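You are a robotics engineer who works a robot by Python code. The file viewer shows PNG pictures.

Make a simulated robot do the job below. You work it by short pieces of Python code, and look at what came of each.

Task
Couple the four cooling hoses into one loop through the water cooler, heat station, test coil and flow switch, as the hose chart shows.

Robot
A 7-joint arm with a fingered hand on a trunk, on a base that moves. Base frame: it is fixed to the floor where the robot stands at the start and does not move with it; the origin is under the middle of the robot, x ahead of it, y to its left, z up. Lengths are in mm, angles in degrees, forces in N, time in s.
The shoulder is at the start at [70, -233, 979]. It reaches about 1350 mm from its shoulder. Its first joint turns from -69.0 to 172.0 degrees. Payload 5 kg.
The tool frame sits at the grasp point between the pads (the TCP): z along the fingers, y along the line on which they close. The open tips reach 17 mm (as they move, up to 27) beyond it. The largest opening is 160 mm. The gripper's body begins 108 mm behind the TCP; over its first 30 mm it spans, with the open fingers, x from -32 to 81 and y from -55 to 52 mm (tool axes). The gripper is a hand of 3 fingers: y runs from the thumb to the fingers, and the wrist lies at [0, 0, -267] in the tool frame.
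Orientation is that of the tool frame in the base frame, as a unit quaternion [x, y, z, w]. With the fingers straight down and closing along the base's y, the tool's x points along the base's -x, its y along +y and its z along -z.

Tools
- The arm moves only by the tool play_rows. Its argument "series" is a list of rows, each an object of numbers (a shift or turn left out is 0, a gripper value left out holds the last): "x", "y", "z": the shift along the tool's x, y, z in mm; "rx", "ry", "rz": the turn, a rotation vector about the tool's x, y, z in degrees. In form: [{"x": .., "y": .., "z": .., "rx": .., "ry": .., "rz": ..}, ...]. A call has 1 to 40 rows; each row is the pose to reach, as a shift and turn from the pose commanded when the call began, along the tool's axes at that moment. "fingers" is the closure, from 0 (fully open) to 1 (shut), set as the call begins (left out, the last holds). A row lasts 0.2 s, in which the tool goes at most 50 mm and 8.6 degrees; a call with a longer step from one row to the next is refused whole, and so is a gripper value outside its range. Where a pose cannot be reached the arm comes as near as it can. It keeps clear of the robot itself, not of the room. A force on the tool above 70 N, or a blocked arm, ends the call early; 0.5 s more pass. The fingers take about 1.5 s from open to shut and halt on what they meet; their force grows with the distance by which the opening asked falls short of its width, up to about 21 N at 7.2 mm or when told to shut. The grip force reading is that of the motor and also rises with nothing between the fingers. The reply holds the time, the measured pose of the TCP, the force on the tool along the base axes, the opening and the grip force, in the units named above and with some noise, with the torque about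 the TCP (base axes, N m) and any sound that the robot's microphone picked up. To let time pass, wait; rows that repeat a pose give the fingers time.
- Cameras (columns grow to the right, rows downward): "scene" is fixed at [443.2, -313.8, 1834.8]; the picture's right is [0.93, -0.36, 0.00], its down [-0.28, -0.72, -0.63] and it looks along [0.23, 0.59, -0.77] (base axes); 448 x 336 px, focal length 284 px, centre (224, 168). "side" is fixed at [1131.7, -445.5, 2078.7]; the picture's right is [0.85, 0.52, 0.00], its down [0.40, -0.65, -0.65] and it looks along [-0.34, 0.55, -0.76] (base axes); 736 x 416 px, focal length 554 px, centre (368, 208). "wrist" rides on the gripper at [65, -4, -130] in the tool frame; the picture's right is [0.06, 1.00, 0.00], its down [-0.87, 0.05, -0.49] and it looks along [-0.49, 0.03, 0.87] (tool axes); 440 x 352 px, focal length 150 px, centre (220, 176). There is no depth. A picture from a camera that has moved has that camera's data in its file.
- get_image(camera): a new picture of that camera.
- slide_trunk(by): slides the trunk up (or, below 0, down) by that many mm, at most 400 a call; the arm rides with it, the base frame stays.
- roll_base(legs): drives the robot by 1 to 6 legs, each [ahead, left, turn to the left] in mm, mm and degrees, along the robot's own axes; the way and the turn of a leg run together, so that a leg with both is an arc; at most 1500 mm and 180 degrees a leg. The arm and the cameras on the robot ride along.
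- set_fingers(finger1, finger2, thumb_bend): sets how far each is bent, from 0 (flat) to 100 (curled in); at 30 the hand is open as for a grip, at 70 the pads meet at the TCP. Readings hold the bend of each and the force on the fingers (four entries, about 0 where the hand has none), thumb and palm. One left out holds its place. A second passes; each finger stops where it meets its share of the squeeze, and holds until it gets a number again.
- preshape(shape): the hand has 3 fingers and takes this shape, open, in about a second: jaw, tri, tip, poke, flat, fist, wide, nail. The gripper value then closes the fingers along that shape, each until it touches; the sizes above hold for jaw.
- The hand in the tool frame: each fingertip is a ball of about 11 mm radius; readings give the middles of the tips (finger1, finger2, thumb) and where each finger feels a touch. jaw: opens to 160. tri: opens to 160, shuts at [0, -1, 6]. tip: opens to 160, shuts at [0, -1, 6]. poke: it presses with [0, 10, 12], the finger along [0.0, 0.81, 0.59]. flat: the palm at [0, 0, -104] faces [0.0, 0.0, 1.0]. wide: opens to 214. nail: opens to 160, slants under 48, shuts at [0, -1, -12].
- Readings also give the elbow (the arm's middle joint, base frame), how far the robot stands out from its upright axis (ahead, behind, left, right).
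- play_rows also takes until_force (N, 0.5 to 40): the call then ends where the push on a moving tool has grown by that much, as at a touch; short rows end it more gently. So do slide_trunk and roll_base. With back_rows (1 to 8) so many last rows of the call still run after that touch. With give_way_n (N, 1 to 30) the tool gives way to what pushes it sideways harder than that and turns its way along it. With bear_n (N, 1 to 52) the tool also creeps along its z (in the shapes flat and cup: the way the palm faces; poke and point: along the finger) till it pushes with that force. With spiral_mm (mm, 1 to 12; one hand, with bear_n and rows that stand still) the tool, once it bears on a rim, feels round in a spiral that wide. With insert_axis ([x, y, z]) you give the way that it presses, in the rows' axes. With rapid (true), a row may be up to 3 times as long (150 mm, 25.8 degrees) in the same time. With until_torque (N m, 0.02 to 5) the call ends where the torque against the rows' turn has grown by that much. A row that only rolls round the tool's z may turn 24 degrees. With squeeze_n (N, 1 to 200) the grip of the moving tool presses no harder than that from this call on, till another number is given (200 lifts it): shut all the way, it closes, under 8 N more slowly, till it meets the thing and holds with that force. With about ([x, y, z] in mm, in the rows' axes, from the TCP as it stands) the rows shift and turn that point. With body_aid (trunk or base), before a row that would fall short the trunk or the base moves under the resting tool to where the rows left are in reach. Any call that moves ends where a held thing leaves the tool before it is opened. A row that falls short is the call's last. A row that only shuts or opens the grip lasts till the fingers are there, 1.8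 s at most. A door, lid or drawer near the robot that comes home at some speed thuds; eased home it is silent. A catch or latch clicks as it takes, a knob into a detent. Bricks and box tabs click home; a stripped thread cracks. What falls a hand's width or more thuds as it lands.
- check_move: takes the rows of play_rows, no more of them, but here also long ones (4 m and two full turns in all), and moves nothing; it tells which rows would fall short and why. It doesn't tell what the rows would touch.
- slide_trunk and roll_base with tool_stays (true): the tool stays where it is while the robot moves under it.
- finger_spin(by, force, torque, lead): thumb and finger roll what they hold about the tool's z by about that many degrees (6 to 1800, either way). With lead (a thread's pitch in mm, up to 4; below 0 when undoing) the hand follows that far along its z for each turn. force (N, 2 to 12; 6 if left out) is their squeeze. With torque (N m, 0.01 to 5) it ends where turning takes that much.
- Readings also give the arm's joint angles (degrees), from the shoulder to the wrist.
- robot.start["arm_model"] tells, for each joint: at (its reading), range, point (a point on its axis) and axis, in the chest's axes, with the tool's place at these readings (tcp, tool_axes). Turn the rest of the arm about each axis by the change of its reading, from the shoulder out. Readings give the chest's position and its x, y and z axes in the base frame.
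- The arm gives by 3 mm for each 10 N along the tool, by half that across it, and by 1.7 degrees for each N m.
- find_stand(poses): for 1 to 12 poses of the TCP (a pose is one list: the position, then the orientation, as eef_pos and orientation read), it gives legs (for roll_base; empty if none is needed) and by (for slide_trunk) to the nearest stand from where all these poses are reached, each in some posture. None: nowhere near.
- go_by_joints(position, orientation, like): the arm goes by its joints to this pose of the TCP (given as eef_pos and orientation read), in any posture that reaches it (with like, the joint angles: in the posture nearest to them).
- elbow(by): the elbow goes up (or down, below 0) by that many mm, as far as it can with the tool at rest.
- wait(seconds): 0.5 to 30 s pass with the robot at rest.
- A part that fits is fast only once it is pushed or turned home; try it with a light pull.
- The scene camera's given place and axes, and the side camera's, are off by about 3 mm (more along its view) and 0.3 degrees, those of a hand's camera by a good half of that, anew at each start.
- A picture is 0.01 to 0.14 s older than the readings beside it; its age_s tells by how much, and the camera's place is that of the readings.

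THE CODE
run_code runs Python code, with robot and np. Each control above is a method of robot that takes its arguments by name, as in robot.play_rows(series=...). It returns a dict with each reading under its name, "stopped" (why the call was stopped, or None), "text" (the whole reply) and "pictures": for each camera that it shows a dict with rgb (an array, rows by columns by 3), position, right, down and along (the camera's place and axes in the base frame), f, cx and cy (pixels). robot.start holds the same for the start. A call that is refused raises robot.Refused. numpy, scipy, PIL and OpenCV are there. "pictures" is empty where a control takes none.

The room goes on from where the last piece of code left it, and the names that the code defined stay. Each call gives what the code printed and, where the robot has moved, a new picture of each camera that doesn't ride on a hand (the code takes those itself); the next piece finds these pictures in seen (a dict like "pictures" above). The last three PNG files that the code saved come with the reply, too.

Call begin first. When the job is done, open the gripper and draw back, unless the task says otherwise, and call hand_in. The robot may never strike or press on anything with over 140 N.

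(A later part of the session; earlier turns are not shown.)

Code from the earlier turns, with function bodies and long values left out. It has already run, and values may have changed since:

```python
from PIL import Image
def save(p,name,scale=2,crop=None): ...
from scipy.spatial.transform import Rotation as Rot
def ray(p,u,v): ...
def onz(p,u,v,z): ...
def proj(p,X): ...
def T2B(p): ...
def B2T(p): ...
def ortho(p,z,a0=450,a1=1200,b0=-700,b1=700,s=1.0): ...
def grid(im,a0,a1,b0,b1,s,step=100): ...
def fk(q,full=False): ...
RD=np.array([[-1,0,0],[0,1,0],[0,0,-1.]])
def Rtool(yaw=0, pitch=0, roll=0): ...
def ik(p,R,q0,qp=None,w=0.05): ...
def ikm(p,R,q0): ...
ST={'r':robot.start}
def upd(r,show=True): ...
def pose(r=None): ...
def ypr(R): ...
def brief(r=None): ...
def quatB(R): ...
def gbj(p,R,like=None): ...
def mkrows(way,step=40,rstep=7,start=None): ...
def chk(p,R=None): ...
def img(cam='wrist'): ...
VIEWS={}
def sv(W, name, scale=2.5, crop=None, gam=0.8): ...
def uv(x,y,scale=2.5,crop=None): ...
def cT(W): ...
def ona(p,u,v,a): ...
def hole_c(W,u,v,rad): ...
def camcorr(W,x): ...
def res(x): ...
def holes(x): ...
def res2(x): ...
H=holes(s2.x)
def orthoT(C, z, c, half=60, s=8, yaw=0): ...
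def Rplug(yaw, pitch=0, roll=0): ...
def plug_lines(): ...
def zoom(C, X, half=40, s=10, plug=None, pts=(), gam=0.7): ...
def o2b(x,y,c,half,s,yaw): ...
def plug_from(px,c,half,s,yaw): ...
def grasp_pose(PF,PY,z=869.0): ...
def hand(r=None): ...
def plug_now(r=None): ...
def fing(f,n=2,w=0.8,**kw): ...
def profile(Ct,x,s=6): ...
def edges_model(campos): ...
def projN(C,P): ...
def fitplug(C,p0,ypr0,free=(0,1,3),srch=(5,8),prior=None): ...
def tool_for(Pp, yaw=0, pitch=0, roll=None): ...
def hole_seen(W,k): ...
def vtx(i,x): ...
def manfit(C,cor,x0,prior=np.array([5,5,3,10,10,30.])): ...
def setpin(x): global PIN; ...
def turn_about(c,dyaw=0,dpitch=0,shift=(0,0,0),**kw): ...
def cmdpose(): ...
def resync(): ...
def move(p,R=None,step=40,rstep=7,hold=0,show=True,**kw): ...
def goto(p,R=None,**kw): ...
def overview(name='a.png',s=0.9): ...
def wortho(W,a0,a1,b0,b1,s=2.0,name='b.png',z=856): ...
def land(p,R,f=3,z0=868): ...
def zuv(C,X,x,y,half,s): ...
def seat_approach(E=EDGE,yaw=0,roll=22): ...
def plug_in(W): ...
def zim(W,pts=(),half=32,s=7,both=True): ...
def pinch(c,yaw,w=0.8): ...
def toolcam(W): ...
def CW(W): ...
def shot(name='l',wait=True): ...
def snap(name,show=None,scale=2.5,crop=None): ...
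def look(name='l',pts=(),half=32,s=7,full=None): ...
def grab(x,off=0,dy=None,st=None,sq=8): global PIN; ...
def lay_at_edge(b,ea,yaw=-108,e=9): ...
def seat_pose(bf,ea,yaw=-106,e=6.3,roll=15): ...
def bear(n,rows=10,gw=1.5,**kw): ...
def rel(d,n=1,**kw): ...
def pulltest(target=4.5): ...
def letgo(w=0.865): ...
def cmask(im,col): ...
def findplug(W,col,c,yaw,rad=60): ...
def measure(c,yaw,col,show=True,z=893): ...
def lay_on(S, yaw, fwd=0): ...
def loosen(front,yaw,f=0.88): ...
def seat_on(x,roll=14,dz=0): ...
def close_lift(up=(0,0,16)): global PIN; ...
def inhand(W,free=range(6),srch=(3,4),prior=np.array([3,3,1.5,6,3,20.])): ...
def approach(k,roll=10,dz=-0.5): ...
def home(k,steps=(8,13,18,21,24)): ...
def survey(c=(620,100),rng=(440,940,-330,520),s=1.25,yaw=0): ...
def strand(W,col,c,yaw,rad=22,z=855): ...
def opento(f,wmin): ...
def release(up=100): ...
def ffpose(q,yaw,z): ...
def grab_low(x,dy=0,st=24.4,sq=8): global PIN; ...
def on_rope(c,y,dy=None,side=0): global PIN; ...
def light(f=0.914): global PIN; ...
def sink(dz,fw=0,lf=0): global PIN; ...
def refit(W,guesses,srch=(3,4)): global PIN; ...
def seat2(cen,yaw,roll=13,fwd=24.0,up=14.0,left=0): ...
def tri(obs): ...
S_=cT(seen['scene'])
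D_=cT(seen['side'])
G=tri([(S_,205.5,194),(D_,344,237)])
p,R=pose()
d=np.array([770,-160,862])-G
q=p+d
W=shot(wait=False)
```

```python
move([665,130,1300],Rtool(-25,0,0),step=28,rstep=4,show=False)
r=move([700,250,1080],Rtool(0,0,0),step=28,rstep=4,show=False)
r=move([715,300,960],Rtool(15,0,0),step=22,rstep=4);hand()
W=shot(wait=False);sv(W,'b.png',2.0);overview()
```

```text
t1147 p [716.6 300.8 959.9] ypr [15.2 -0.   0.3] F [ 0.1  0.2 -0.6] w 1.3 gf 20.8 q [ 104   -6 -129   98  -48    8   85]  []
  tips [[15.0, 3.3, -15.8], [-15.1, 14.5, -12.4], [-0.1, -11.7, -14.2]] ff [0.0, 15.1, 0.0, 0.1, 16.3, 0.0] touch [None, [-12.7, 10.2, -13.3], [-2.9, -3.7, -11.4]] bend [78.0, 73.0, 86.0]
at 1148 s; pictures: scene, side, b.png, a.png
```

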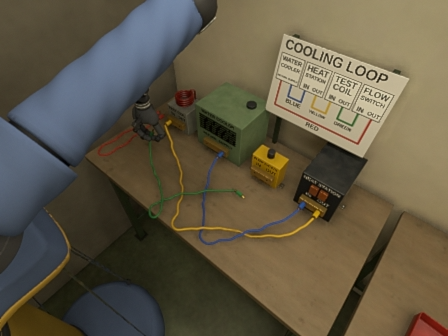

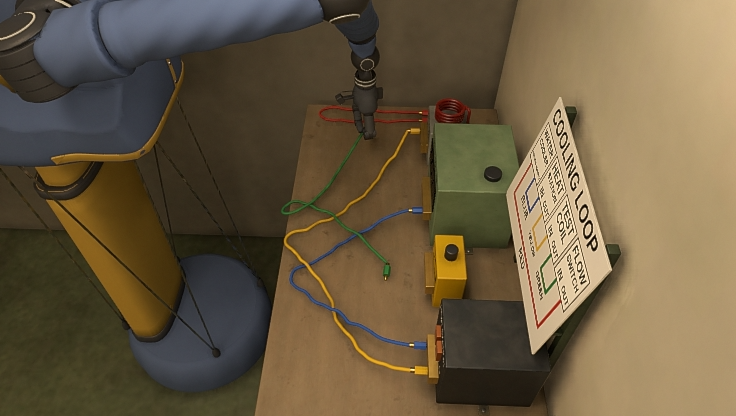

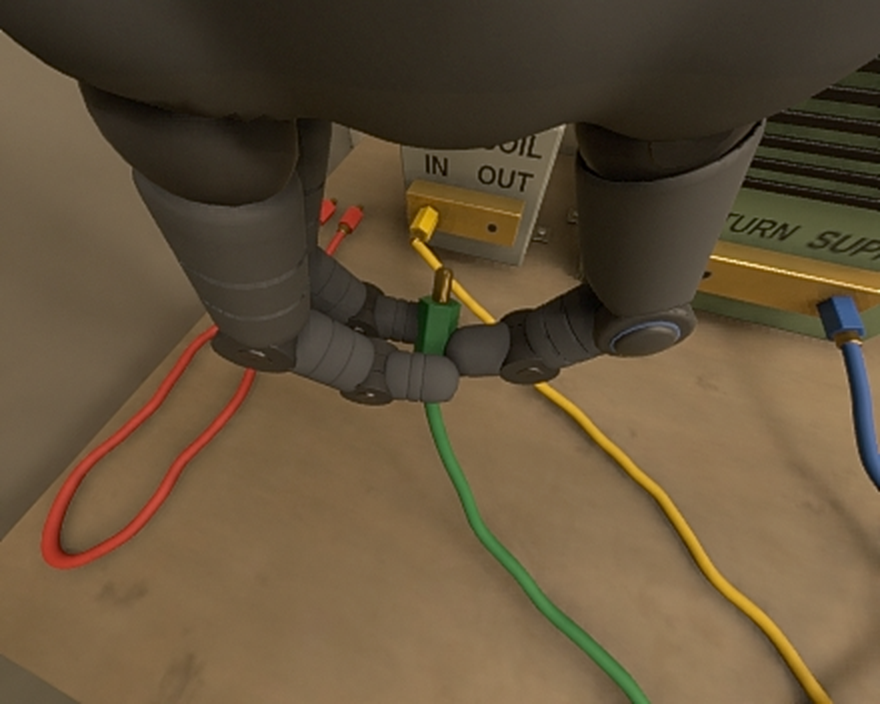

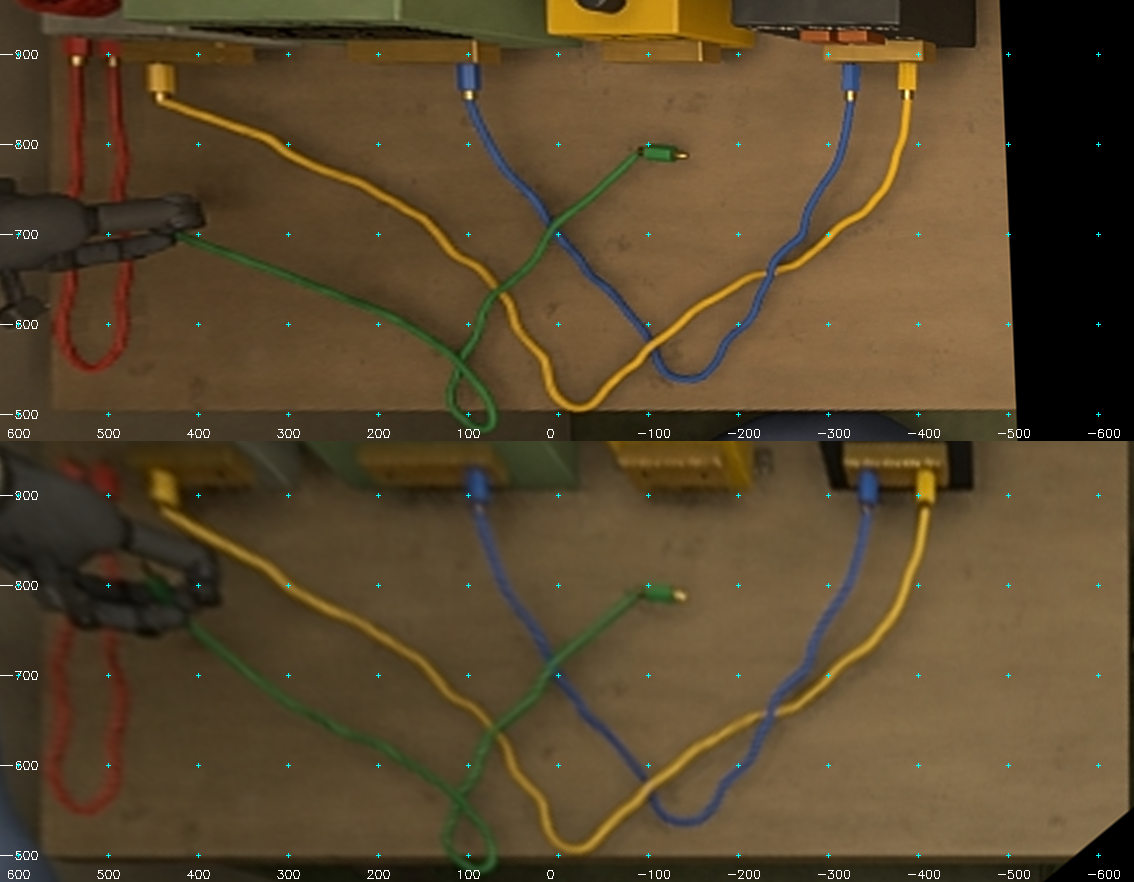

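```python
move([712,330,905],Rtool(45,0,0),step=12,rstep=5,show=False)
move([712,335,880],Rtool(48,0,0),step=6,rstep=5,show=False,until_force=3)
r=move([712,335,850],Rtool(48,0,0),step=1.5,until_force=2.5);hand()
W=shot();A=zoom(CW(W),pose()[0]+[0,0,10],50,4)
upd(robot.play_rows(series=[{}]*2,fingers=0.85,squeeze_n=12),False);opento(0.85,20);hand()
W=shot();Image.fromarray(np.hstack([A,zoom(CW(W),pose()[0]+[0,0,10],50,4)])).save('b.png');overview()
```

```text
t1155 p [711.5 335.2 856. ] ypr [48.1  0.  -0.2] F [0.1 0.5 1.7] w 1.8 gf 21.1 q [  92   -8 -127   89  -53    3   48] STOP:stopped in row 18: the force on the tool changed by as much as was asked; the commanded pose now lies on the row's line, as far along as the tool got []
  tips [[15.0, 3.3, -15.8], [-15.1, 15.1, -11.0], [-0.1, -11.7, -14.2]] ff [2.7, 18.9, 0.0, 0.1, 18.7, 0.1] touch [[7.2, 2.2, -12.3], [-12.8, 10.1, -12.1], [-1.8, -4.3, -12.2]] bend [78.0, 73.0, 86.0]
  tips [[15.1, 21.6, -12.0], [-15.6, 22.5, -11.2], [-0.3, -23.4, -13.8]] ff [0.0, 0.0, 0.0, 0.1, 0.0, 0.1] touch None bend [70.0, 69.0, 55.0]
at 1159 s; pictures: scene, side, b.png, a.png
```

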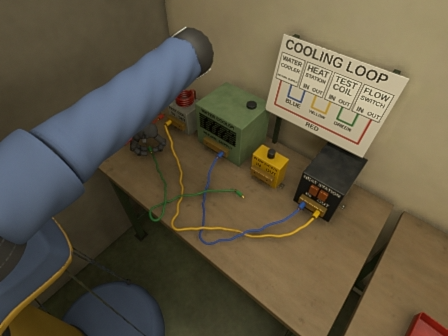

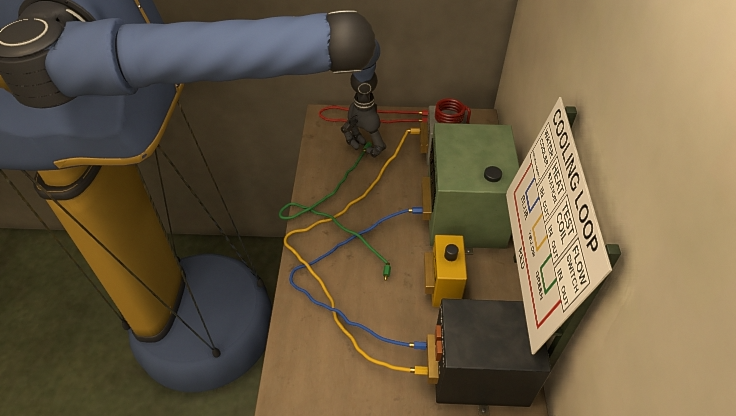

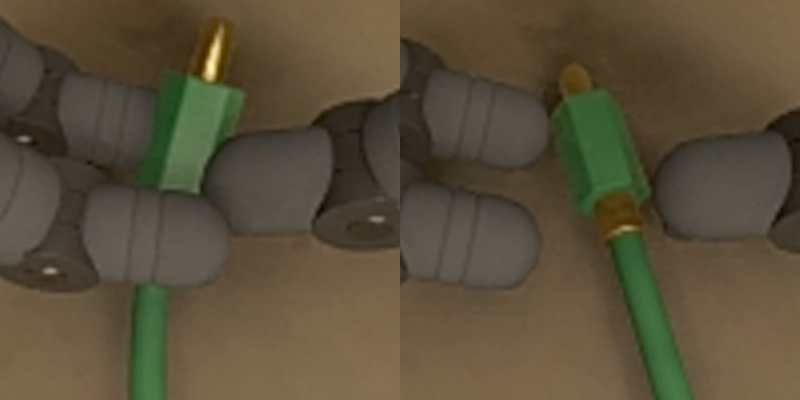

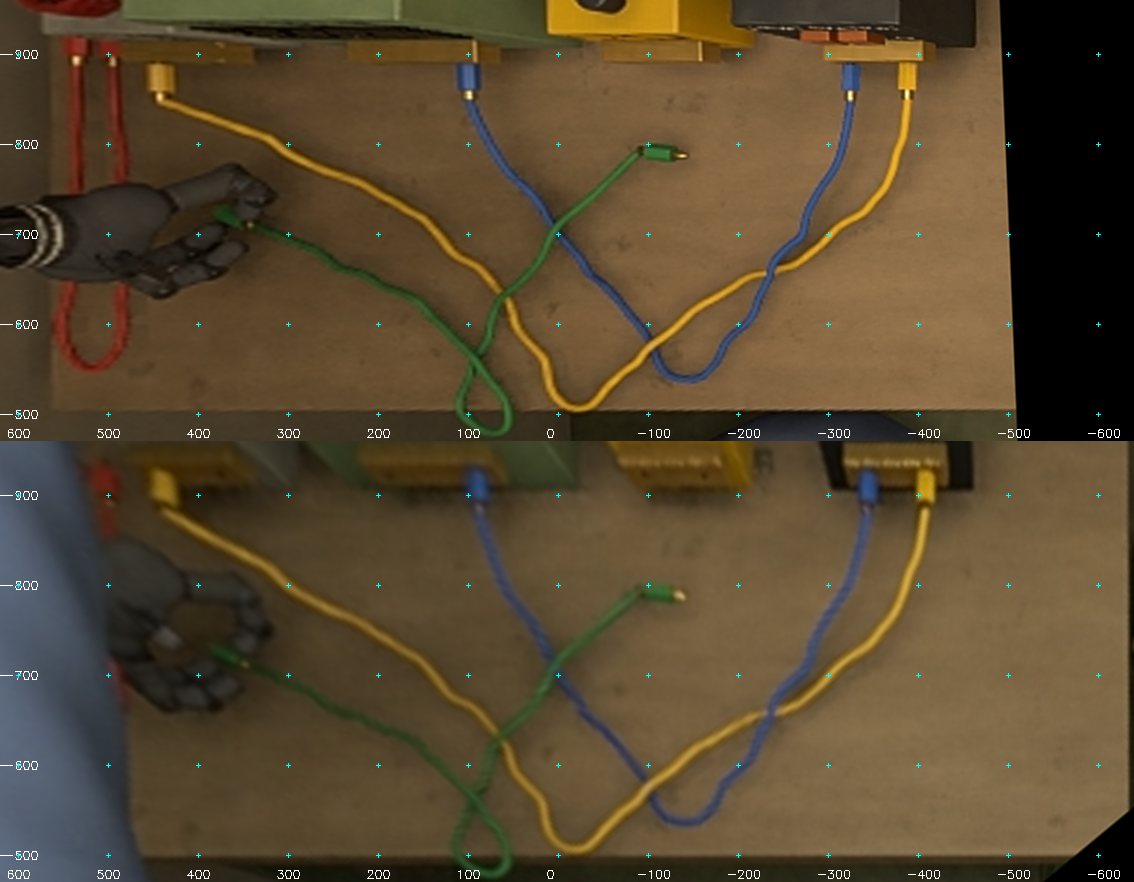

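```python
fing(0.81,w=0.5);p,R=pose();move([p[0],p[1],895],R,step=8,show=False)
g1=measure((718,347),64,'g')
W=VIEWS['m']
ok=grab(g1,dy=2,st=23.0);print(ok)
```

```text
t1164 p [728.6 366.3 893.5] ypr [71.6  0.1  0.1] F [0.1 0.6 0.3] w 28.9 gf 0.0 q [  92  -10 -124   84  -56    5   22]  []
plug [726.41 360.5  859.    66.12   0.     0.  ] score 6.3
t1166 p [716.1 339.1 872. ] ypr [68.  -0.2  0.4] F [-0.7  0.8 -0.1] w 28.9 gf 0.0 q [  90   -7 -125   87  -55    2   26]  []
t1170 p [715.3 340.8 848.9] ypr [68.1 -0.2  0.4] F [-0.7  0.3  1.6] w 29.1 gf 0.0 q [  88   -8 -126   85  -55    1   25] STOP:stopped in row 18: the force on the tool changed by as much as was asked; the commanded pose now lies on the row's line, as far along as the tool got []
  tips [[15.0, 24.9, -11.6], [-15.0, 26.0, -11.9], [-0.3, -27.1, -13.3]] ff [0.0, 0.8, 0.1, 0.1, 0.0, 0.1] touch [None, [-16.8, 18.8, -1.7], None] bend [68.0, 67.0, 52.0]
t1172 p [715.4 339.7 847.5] ypr [68.  -0.2  0.4] F [-1.9 -0.2  3.7] w 13.6 gf 5.1 q [  88   -8 -126   85  -55    1   25]  []
t1173 p [715.3 341.2 862.5] ypr [68.  -0.2  0.4] F [-0.   0.1 -0.8] w 11.4 gf 8.2 q [  89   -7 -125   86  -56    2   25]  []
  tips [[14.6, 13.2, -12.3], [-14.5, 16.3, -12.2], [0.2, -20.6, -13.6]] ff [2.7, 3.6, 0.1, 0.1, 6.1, 0.0] touch [[14.0, 5.6, -9.8], [-15.2, 8.1, -10.5], [0.2, -10.5, -8.5]] bend [73.0, 72.0, 57.0]
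  in hand (fwd,left,up,yaw,pitch,roll) [22.36 -0.9  10.28 -1.4   0.53 -1.33] score 7.1
True
at 1174 s; pictures: scene, side, b.png, a.png
```

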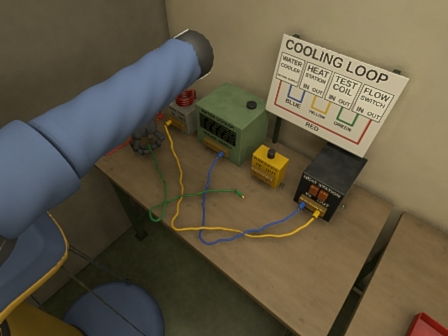

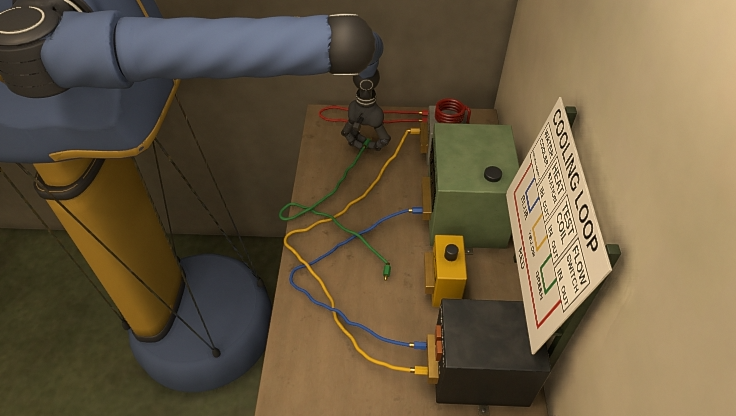

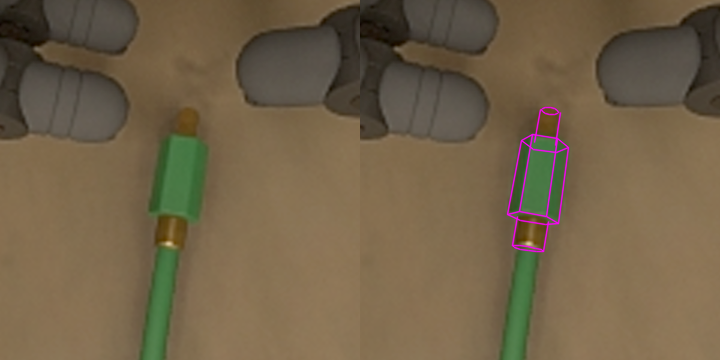

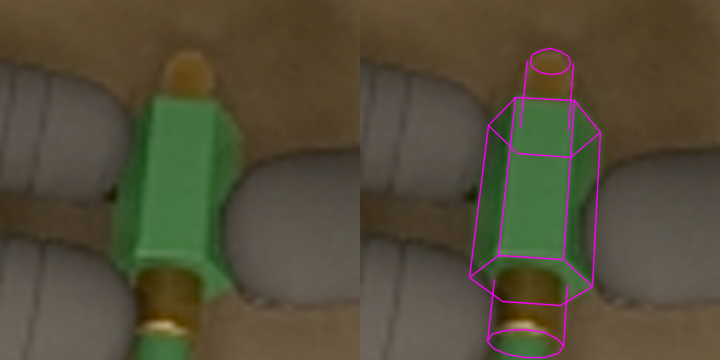

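```python
p,R=pose();move([p[0],p[1],890],R,step=8,show=False)
goto([745,225,895],Rtool(58,0),step=12,rstep=4)
W=shot();hand();PIN=inhand(W);c,y=strand(W,'y',(748,178),58,rad=20);wortho(W,640,840,60,300,4);overview()
```

```text
t1178 p [745.8 225.2 894.6] ypr [58.4  0.2  0. ] F [0.8 0.  0.5] w 11.3 gf 8.1 q [  92    5 -123   94  -57   -1   30]  []
  tips [[14.6, 13.2, -12.3], [-14.5, 16.3, -12.2], [0.2, -20.6, -13.6]] ff [2.7, 3.4, 0.0, 0.0, 5.8, 0.1] touch [[13.3, 5.4, -9.7], [-15.3, 8.3, -9.9], [0.3, -11.3, -9.4]] bend [73.0, 72.0, 57.0]
  in hand (fwd,left,up,yaw,pitch,roll) [ 20.51  -2.84  11.83  -1.11   1.26 -14.82] score 5.8
strand [743.88 180.68] yaw 59.5 width 8.6 n 1320
at 1179 s; pictures: scene, side, b.png, a.png
```

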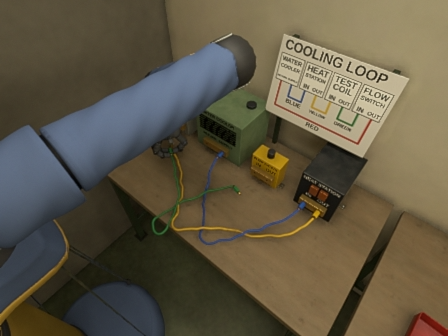

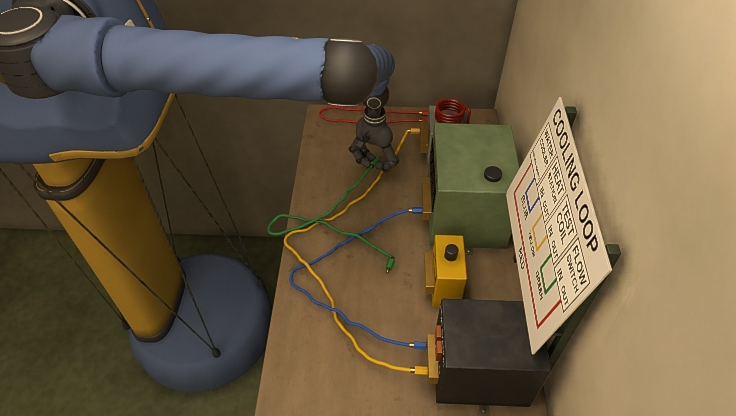

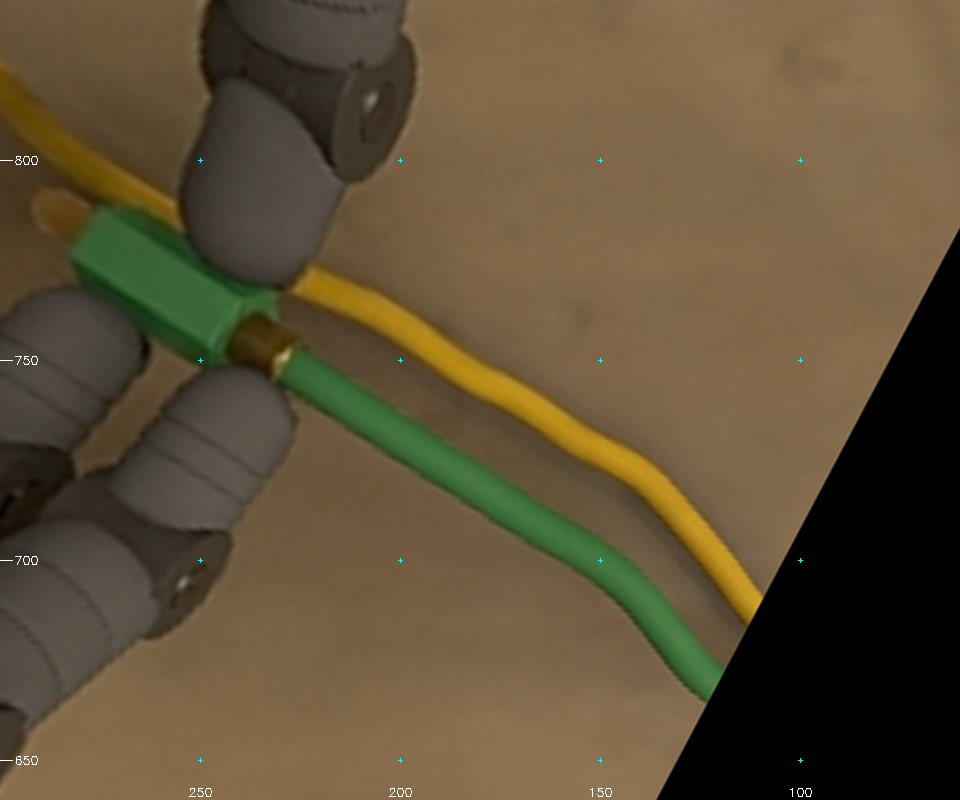

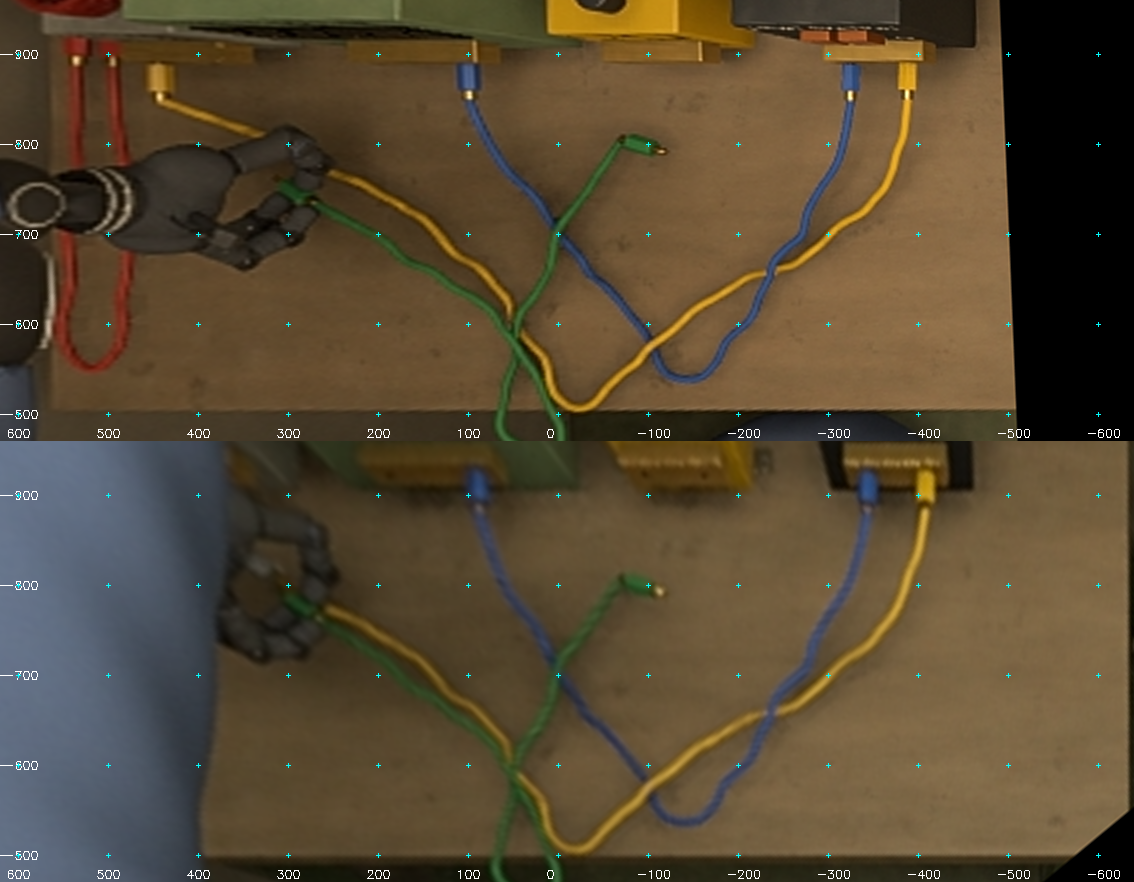

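```python
PIN=(RD@np.array([22.7,-0.9,9.8]),RD@Rplug(-1.4,0.5,-1.3));P0=PIN
W=on_rope(c,y);print(ST['sc']);Image.fromarray(zim(W,half=50,s=5)).save('a.png')
```

```text
t1181 p [739.  172.9 879.9] ypr [62.1  0.1  0.4] F [ 0.7 -1.2 -0.7] w 11.3 gf 8.1 q [  92   10 -124   98  -56   -2   24]  []
t1182 p [740.6 173.5 865. ] ypr [62.1  0.   0.5] F [-0.2  0.5 -0.2] w 11.3 gf 7.9 q [  91    9 -125   97  -56   -3   23]  []
t1185 p [739.1 173.6 857. ] ypr [62.1  0.   0.5] F [-0.8 -0.8  0.9] w 11.5 gf 8.0 q [  90    9 -125   96  -55   -3   23] STOP:stopped in row 13: the force on the tool changed by as much as was asked; the commanded pose now lies on the row's line, as far along as the tool got []
  tips [[14.7, 13.2, -11.9], [-14.5, 16.3, -12.2], [0.1, -19.0, -13.6]] ff [3.1, 3.8, 0.0, 0.1, 6.5, 0.0] touch [[14.3, 5.3, -10.1], [-15.0, 6.6, -9.6], [0.0, -10.1, -8.6]] bend [74.0, 72.0, 57.0]
z 857.1 [-0.24 -0.33  1.32]
  in hand (fwd,left,up,yaw,pitch,roll) [22.75 -1.23  9.93 -2.19 -0.99  2.84] score 6.4
6.358396206264032
at 1186 s; pictures: scene, side, a.png
```

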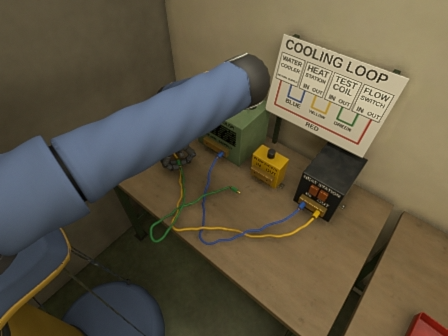

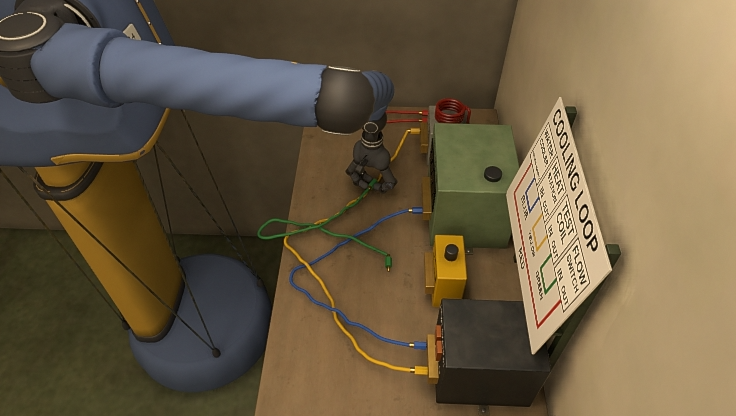

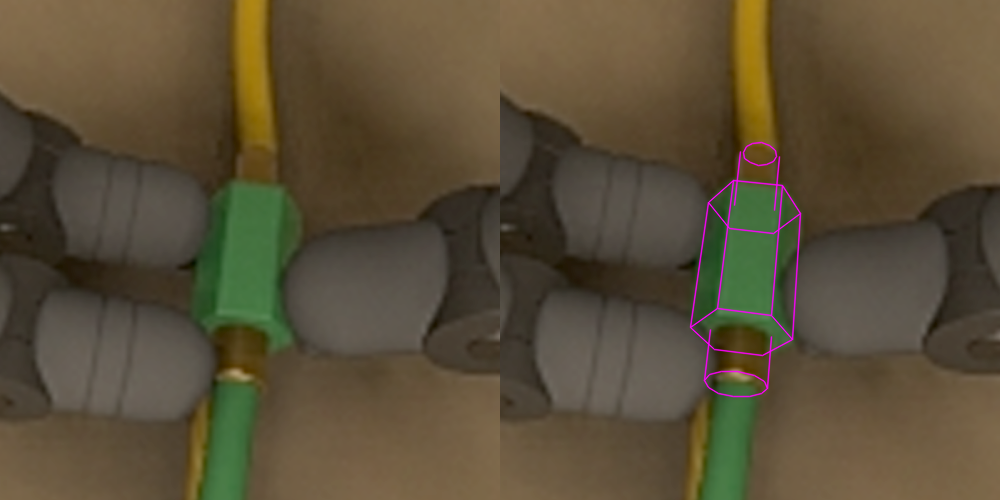

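```python
W=light(0.9135);A=zim(W,half=40,s=5)
W=sink(-1.8)
Image.fromarray(np.vstack([A,zim(W,half=40,s=5)])).save('a.png')
```

```text
t1187 p [739.1 173.5 857.2] ypr [62.1  0.   0.5] F [ 0.7 -0.8  1. ] w 14.9 gf 0.1 q [  90    9 -125   96  -55   -3   23]  []
  tips [[14.8, 17.8, -11.6], [-15.3, 18.1, -11.5], [0.1, -19.6, -14.2]] ff [0.0, 1.1, 0.0, 0.1, 1.4, 0.1] touch [None, [-14.0, 8.9, -8.8], [-0.8, -8.9, -8.3]] bend [72.0, 71.0, 58.0]
  in hand (fwd,left,up,yaw,pitch,roll) [21.58  0.2  10.69 -4.54  0.63  3.13] score 7.2
t1189 p [738.8 174.  854.9] ypr [62.1  0.   0.5] F [ 1.1 -0.3  0.1] w 14.3 gf 0.1 q [  90    9 -125   96  -55   -4   23]  []
[ 0.64 -0.29  0.56]
  tips [[14.8, 17.8, -11.6], [-14.9, 17.3, -11.1], [0.1, -19.6, -14.2]] ff [0.3, 0.8, 0.1, 0.0, 1.8, 0.1] touch [[16.4, 8.3, -10.7], [-14.4, 8.1, -10.3], [-1.1, -11.1, -8.7]] bend [72.0, 72.0, 57.0]
  in hand (fwd,left,up,yaw,pitch,roll) [22.03 -1.22 10.81 -7.23 -0.88  4.21] score 6.8
at 1189 s; pictures: scene, side, a.png
```

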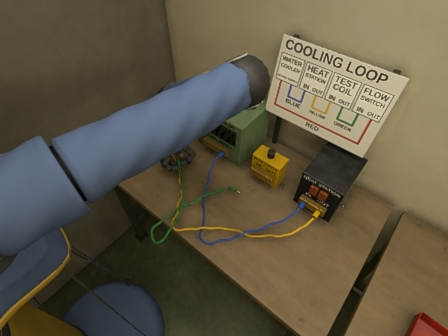

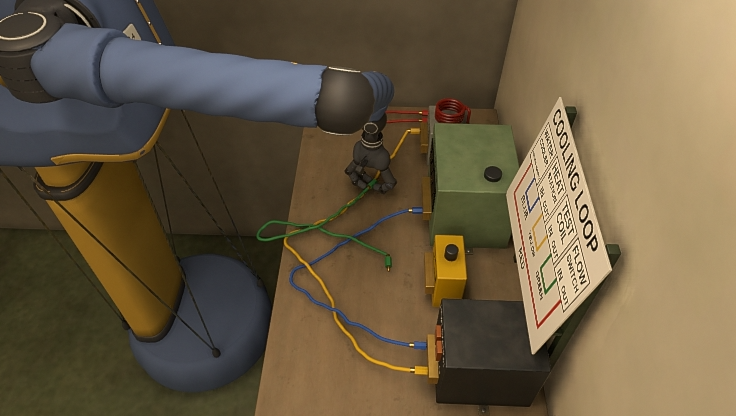

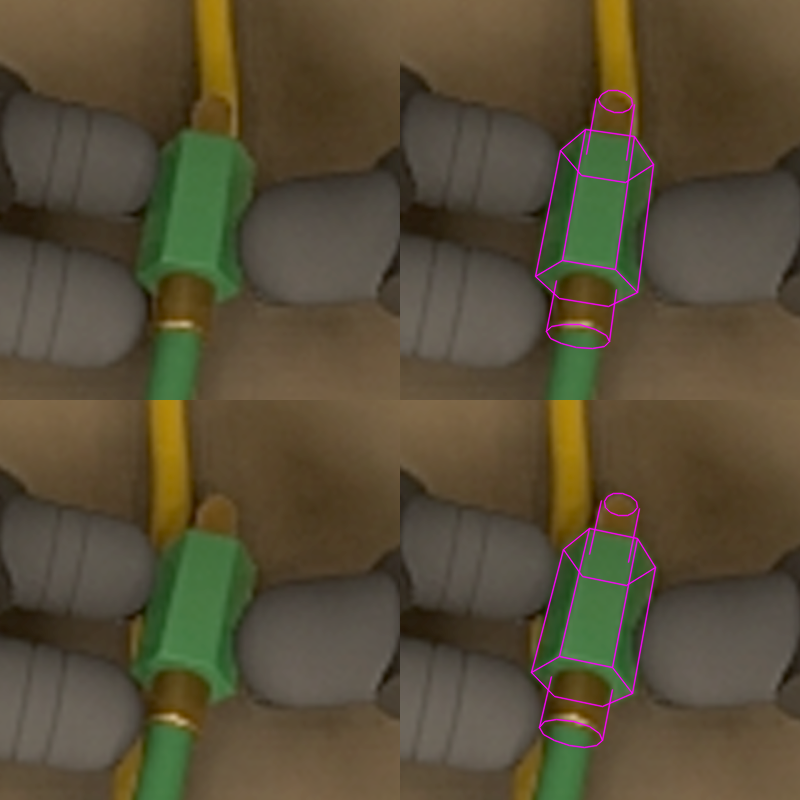

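```python
W=sink(9,0,3);Image.fromarray(zim(W,half=60,s=4)).save('a.png')
p,R=pose();f=-R[:,0]
for k in (55,75):
    c2,y2=strand(W,'y',(p+f*k)[:2],60,rad=11);print(k,'left',(np.array([*c2,0])-p*[1,1,0])@R[:,1])
```

```text
t1191 p [736.7 174.  863.8] ypr [62.1  0.   0.5] F [0.4 0.5 0.1] w 14.0 gf 0.0 q [  90    9 -124   97  -56   -3   23]  []
[0.12 0.36 0.04]
  tips [[14.9, 16.8, -12.5], [-15.8, 18.2, -12.5], [0.1, -19.6, -14.2]] ff [0.6, 1.0, 0.0, 0.0, 1.6, 0.0] touch [[15.4, 8.5, -9.8], [-14.5, 8.3, -9.8], [-1.4, -9.0, -8.9]] bend [72.0, 72.0, 58.0]
  in hand (fwd,left,up,yaw,pitch,roll) [21.68 -0.71 11.14 -6.61 -0.64  4.25] score 6.9
strand [765.66 226.52] yaw 74.7 width 6.2 n 312
55 left -1.0311215409862946
strand [771.05 240.72] yaw 68.3 width 7.7 n 663
75 left 0.8417480950695103
at 1191 s; pictures: scene, side, a.png
```

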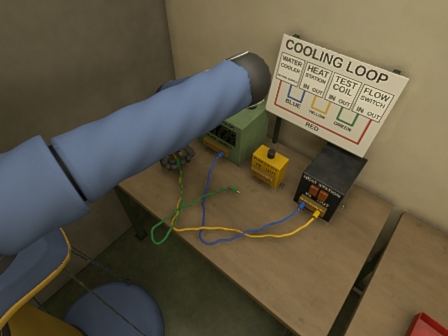

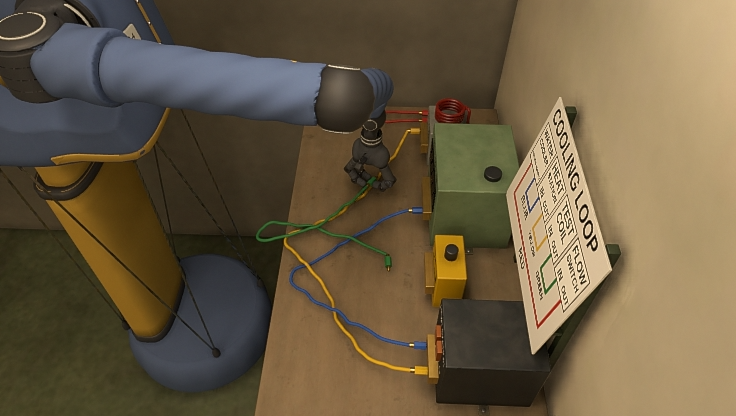

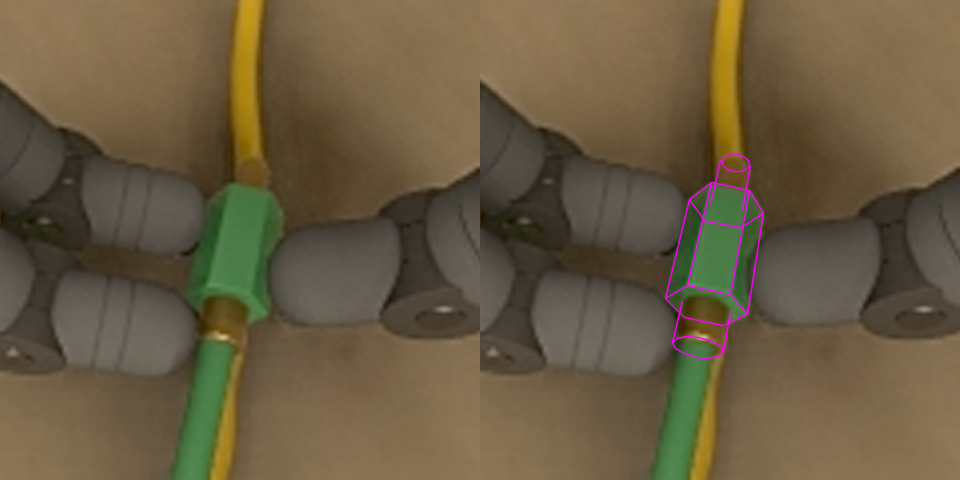

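```python
W=sink(-6.8,0,-0.7)
W=light(0.898);refit(W,[(22,0,11.5,-5,0,0),(22,0,11.5,-5,0,20),(22,0,11.5,-5,0,-20)],srch=(2.5,4));Image.fromarray(zim(W,half=44,s=6)).save('a.png')
```

```text
t1193 p [736.2 174.2 856.1] ypr [62.1  0.   0.5] F [0.  0.1 0.3] w 13.8 gf 0.1 q [  90    9 -125   96  -56   -4   23]  []
[ 0.25 -0.32  0.15]
  tips [[14.9, 16.8, -12.5], [-15.5, 17.5, -12.1], [0.1, -19.6, -14.2]] ff [0.6, 1.2, 0.0, 0.0, 1.9, 0.0] touch [[16.1, 8.3, -10.1], [-14.7, 6.9, -9.9], [-1.3, -8.4, -9.5]] bend [72.0, 72.0, 57.0]
  in hand (fwd,left,up,yaw,pitch,roll) [21.73 -0.95 11.55 -7.15  0.41  3.52] score 6.9
t1194 p [736.1 174.4 856.1] ypr [62.1  0.   0.5] F [0.4 1.1 0.3] w 15.8 gf 0.0 q [  90    9 -125   96  -56   -4   23]  []
  tips [[15.0, 18.1, -11.2], [-15.0, 19.6, -11.3], [0.1, -19.5, -13.1]] ff [0.1, 0.2, 0.0, 0.0, 0.0, 0.0] touch None bend [71.0, 71.0, 57.0]
  in hand (fwd,left,up,yaw,pitch,roll) [21.87 -0.04 11.98 -6.11  1.87 -3.79] score 7.3
  in hand (fwd,left,up,yaw,pitch,roll) [21.62 -0.03 11.82 -6.33 -1.2  -2.62] score 7.3
  in hand (fwd,left,up,yaw,pitch,roll) [21.58  0.04 11.84 -6.15 -1.3  -2.38] score 7.2
  in hand (fwd,left,up,yaw,pitch,roll) [21.71 -0.05 11.75 -6.33 -1.08 -2.8 ] score 7.3
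at 1195 s; pictures: scene, side, a.png
```

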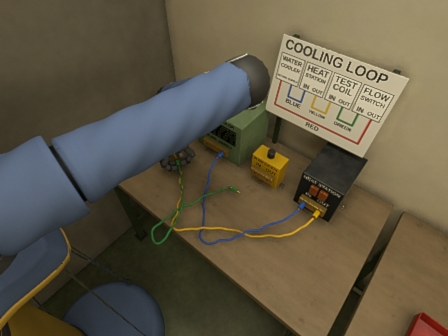

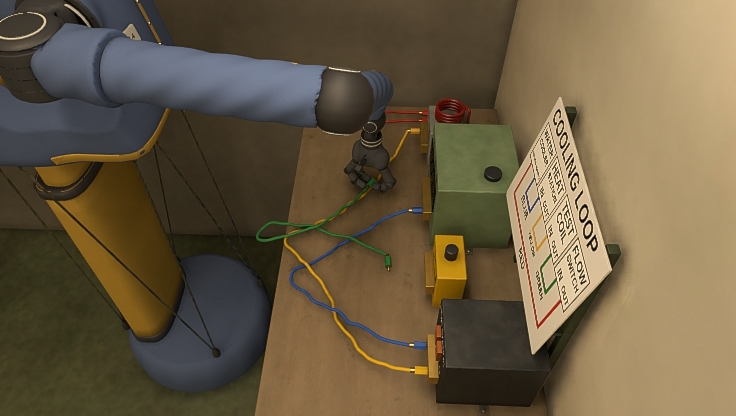

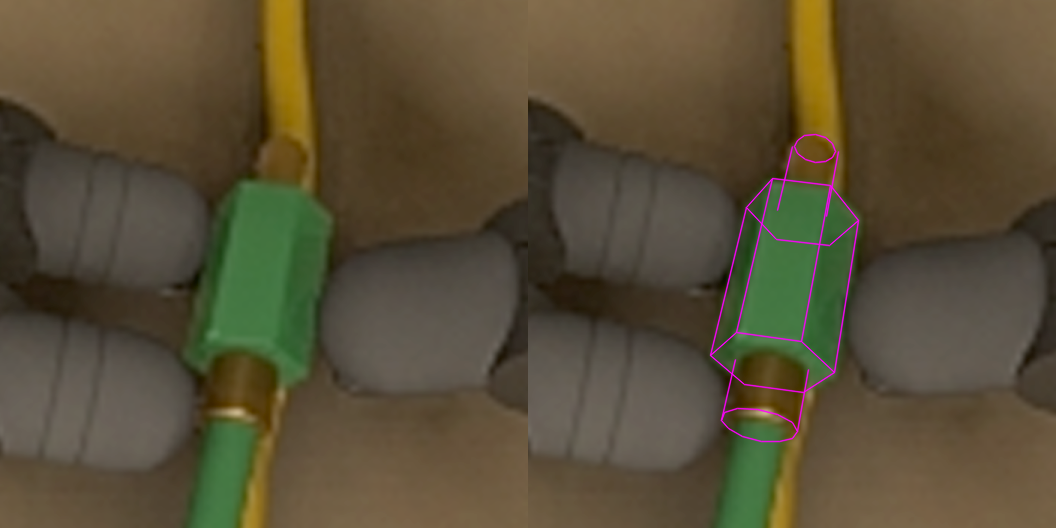

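```python
def turn_about(roll,dz,fw=0,lf=0,up=12.5,pitch=0):
    # lean the hand about the plug's axis (rows are relative to the commanded pose)
    global PIN
    p,R=pose();c=p+R@np.array([0,0,-up]);f=-R[:,0].copy();f[2]=0;f/=np.linalg.norm(f);l=np.cross([0,0,1],f)
    Q=Rot.from_rotvec(f*np.radians(roll)-l*np.radians(pitch)).as_matrix()
    p2=c+Q@(p-c)+f*fw+l*lf+[0,0,dz];R2=Q@R
    pl=plug_now();rows=mkrows([(p2,R2)],1.0,2.0,start=(p,R))
    r=upd(robot.play_rows(series=rows+[rows[-1]],until_force=4));resync()
    PIN=(R2.T@(pl[0]-p2),R2.T@pl[1]);return r
turn_about(10,-2.3,-1.3,0.7)
W=shot();hand();PIN=inhand(W,srch=(2.5,4));A=zim(W,half=40,s=5)
r=upd(robot.play_rows(series=[{}]*6,fingers=1.0,squeeze_n=4));hand()
W=shot();hand();PIN=inhand(W,srch=(2.5,4));Image.fromarray(np.vstack([A,zim(W,half=40,s=5)])).save('a.png')
```

```text
t1196 p [732.3 175.5 854.5] ypr [62.3  0.3 10.5] F [ 0.1 -0.  -1.2] w 15.8 gf 0.2 q [  88   12 -123   92  -54    6   17]  []
  tips [[15.0, 18.1, -11.2], [-15.0, 19.6, -11.3], [0.1, -19.5, -13.1]] ff [0.0, 0.0, 0.0, 0.1, 0.1, 0.0] touch None bend [71.0, 71.0, 57.0]
  in hand (fwd,left,up,yaw,pitch,roll) [ 23.72  -0.09  14.63  -5.18   4.49 -18.73] score 7.8
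t1198 p [732.2 175.5 854.5] ypr [62.3  0.3 10.5] F [ 0.2 -1.1 -0.2] w 10.9 gf 4.0 q [  88   12 -123   92  -54    6   17]  []
  tips [[13.8, 16.0, -10.8], [-15.5, 16.4, -11.0], [0.0, -17.7, -13.0]] ff [2.0, 2.7, 0.0, 0.0, 4.6, 0.0] touch [[14.6, 6.7, -11.0], [-13.7, 7.5, -10.1], [-1.2, -8.3, -14.6]] bend [72.0, 72.0, 58.0]
  tips [[13.8, 16.0, -10.8], [-15.5, 16.4, -11.0], [0.0, -17.7, -13.0]] ff [2.0, 2.6, 0.0, 0.0, 4.7, 0.1] touch [[15.1, 6.9, -11.0], [-13.5, 6.0, -10.2], [-1.1, -7.7, -13.8]] bend [72.0, 72.0, 58.0]
  in hand (fwd,left,up,yaw,pitch,roll) [ 22.66  -1.32  16.39  -6.57   6.63 -24.42] score 6.8
at 1199 s; pictures: scene, side, a.png
```

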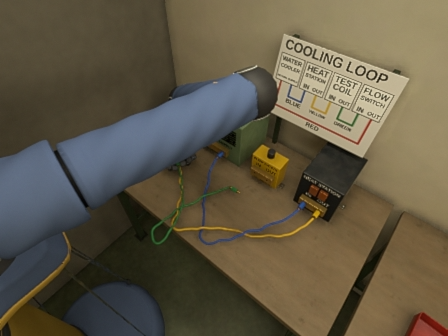

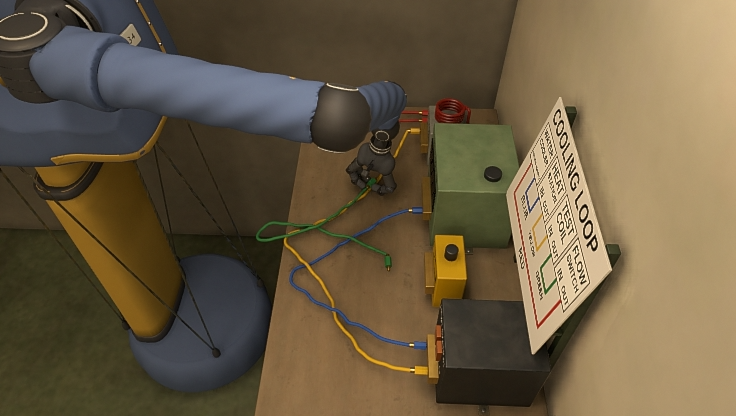

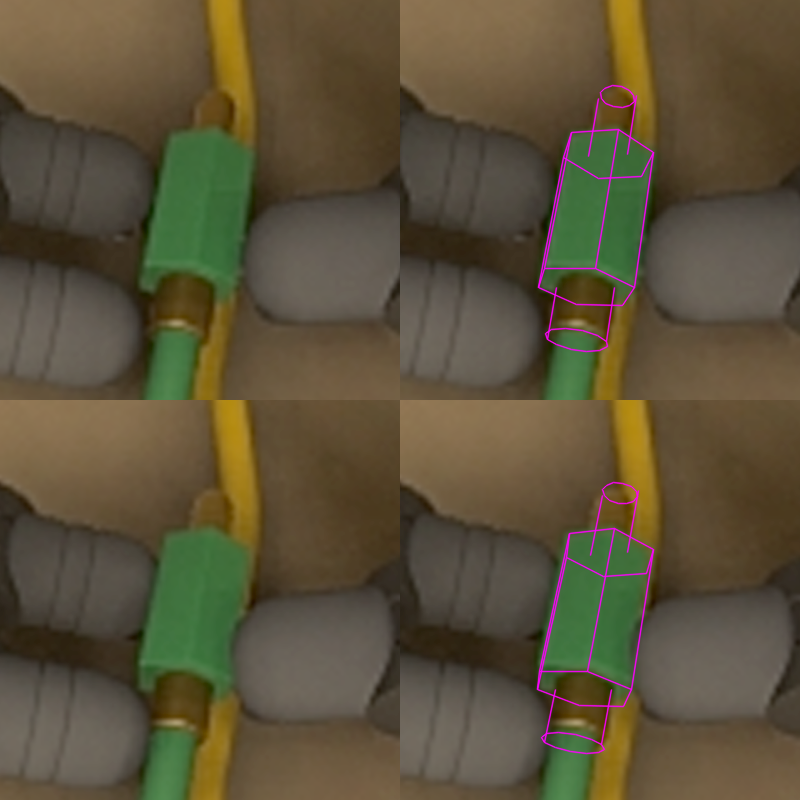

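```python
p,R=pose();resync();r=move(p+[0,0,14],R,step=3)
r=upd(robot.play_rows(series=[{}]*6,fingers=1.0,squeeze_n=200));hand()
upd(robot.wait(seconds=1.5));hand()
W=shot(wait=False);refit(W,[(24,-0.5,13.5,-5,2,-20),(24,-0.5,13.5,-5,2,-29)],srch=(1.25,4));Image.fromarray(zim(W,half=36,s=7)).save('a.png')
```

```text
t1200 p [732.5 175.8 868.6] ypr [62.1 -0.1 10.6] F [ 0.6 -0.2 -0.2] w 10.9 gf 3.9 q [  89   12 -122   93  -55    7   18]  []
t1201 p [732.5 175.7 868.5] ypr [62.1 -0.1 10.6] F [-0.5  0.5 -0.5] w 10.1 gf 20.7 q [  89   12 -122   93  -55    7   18]  []
  tips [[14.5, 15.3, -11.9], [-15.1, 16.2, -11.1], [-0.2, -17.2, -13.9]] ff [8.1, 9.3, 0.0, 0.0, 18.6, 0.0] touch [[14.6, 6.4, -11.8], [-14.6, 8.6, -12.4], [-1.5, -8.0, -13.8]] bend [73.0, 72.0, 59.0]
t1203 p [732.6 175.6 868.5] ypr [62.1 -0.1 10.6] F [ 0.2  0.5 -0.3] w 10.1 gf 20.5 q [  89   12 -122   93  -55    7   18]  []
  tips [[14.5, 15.3, -11.9], [-15.1, 16.2, -11.1], [-0.2, -17.2, -13.9]] ff [8.1, 9.5, 0.0, 0.0, 18.5, 0.0] touch [[14.8, 7.0, -11.7], [-16.0, 8.4, -10.8], [-0.8, -8.4, -14.0]] bend [73.0, 72.0, 59.0]
  in hand (fwd,left,up,yaw,pitch,roll) [ 23.02  -0.44  15.97  -4.79   6.29 -34.3 ] score 6.1
  in hand (fwd,left,up,yaw,pitch,roll) [ 23.13  -0.38  15.82  -4.64   6.28 -34.08] score 6.1
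at 1203 s; pictures: scene, side, a.png
```

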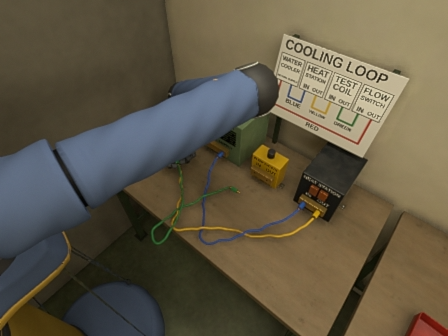

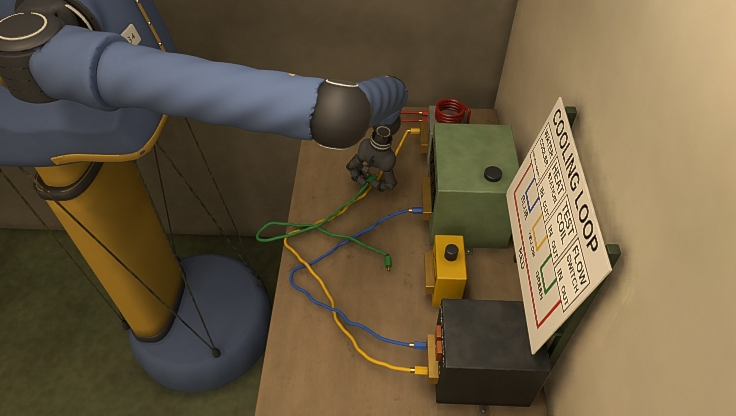

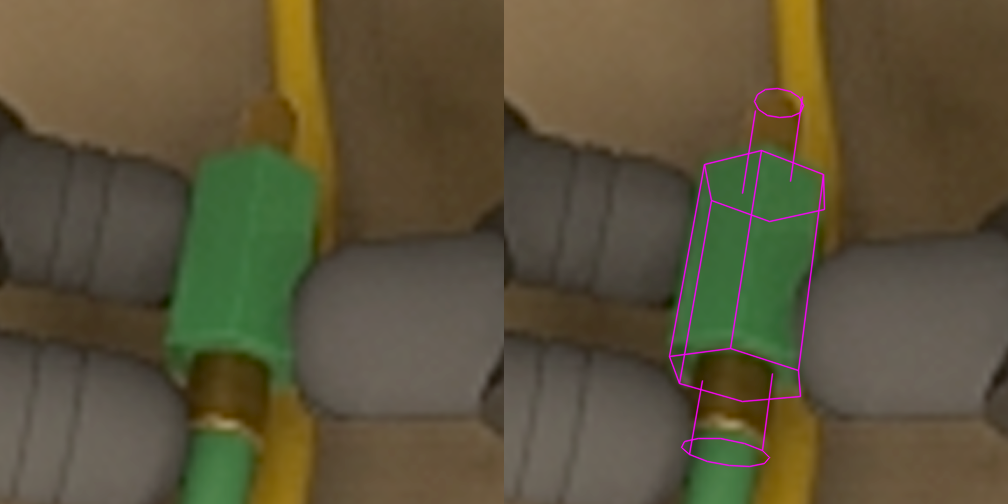

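```python
PIN=(RD@np.array([24.0,-0.4,13.5]),RD@Rplug(-5,2,-28))
move([745,210,920],Rtool(45,0,12),step=12,rstep=4,show=False)
tp,tR=tool_for(H['TOUT']+[-70,0,15],0,0,17);r=move(tp,tR,step=12,rstep=4,until_force=5)
tp,tR=tool_for(H['TOUT']+[-50,0,0],0,0,17);r=goto(tp,tR,step=6,rstep=4,until_force=4);hand()
W=shot();sv(W,'b.png',2.0);P0=PIN;refit(W,[(24,-0.5,13.5,-5,2,-22),(24,-0.5,13.5,-5,2,-30)],srch=(1.25,4));Image.fromarray(zim(W,half=36,s=7)).save('a.png');hole_seen(W,'TOUT')
```

```text
t1209 p [791.7 311.3 912.3] ypr [ 5.3 -0.5 17.5] F [ 0.3 -0.4 -1.4] w 10.1 gf 20.9 q [  83   11 -107   88  -55    0   70]  []
t1211 p [810.4 313.5 899.4] ypr [ 5.3 -0.2 17.2] F [-0.4 -0.1  0. ] w 10.1 gf 20.7 q [  83    9 -108   84  -54    1   68]  []
  tips [[14.5, 15.3, -11.9], [-14.6, 16.1, -11.3], [-0.2, -17.2, -13.9]] ff [6.9, 10.1, 0.0, 0.0, 18.6, 0.0] touch [[15.0, 7.3, -12.5], [-14.5, 7.4, -11.5], [-1.0, -8.0, -14.3]] bend [73.0, 72.0, 59.0]
  in hand (fwd,left,up,yaw,pitch,roll) [ 26.56  -0.27  12.75  -5.68   6.74 -30.71] score 6.5
  in hand (fwd,left,up,yaw,pitch,roll) [ 24.32  -0.31  14.01  -4.42   2.54 -33.09] score 6.5
  hole seen [885.32 311.39 911.37] off [ 0.   -0.19  0.32]
at 1212 s; pictures: scene, side, b.png, a.png
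```

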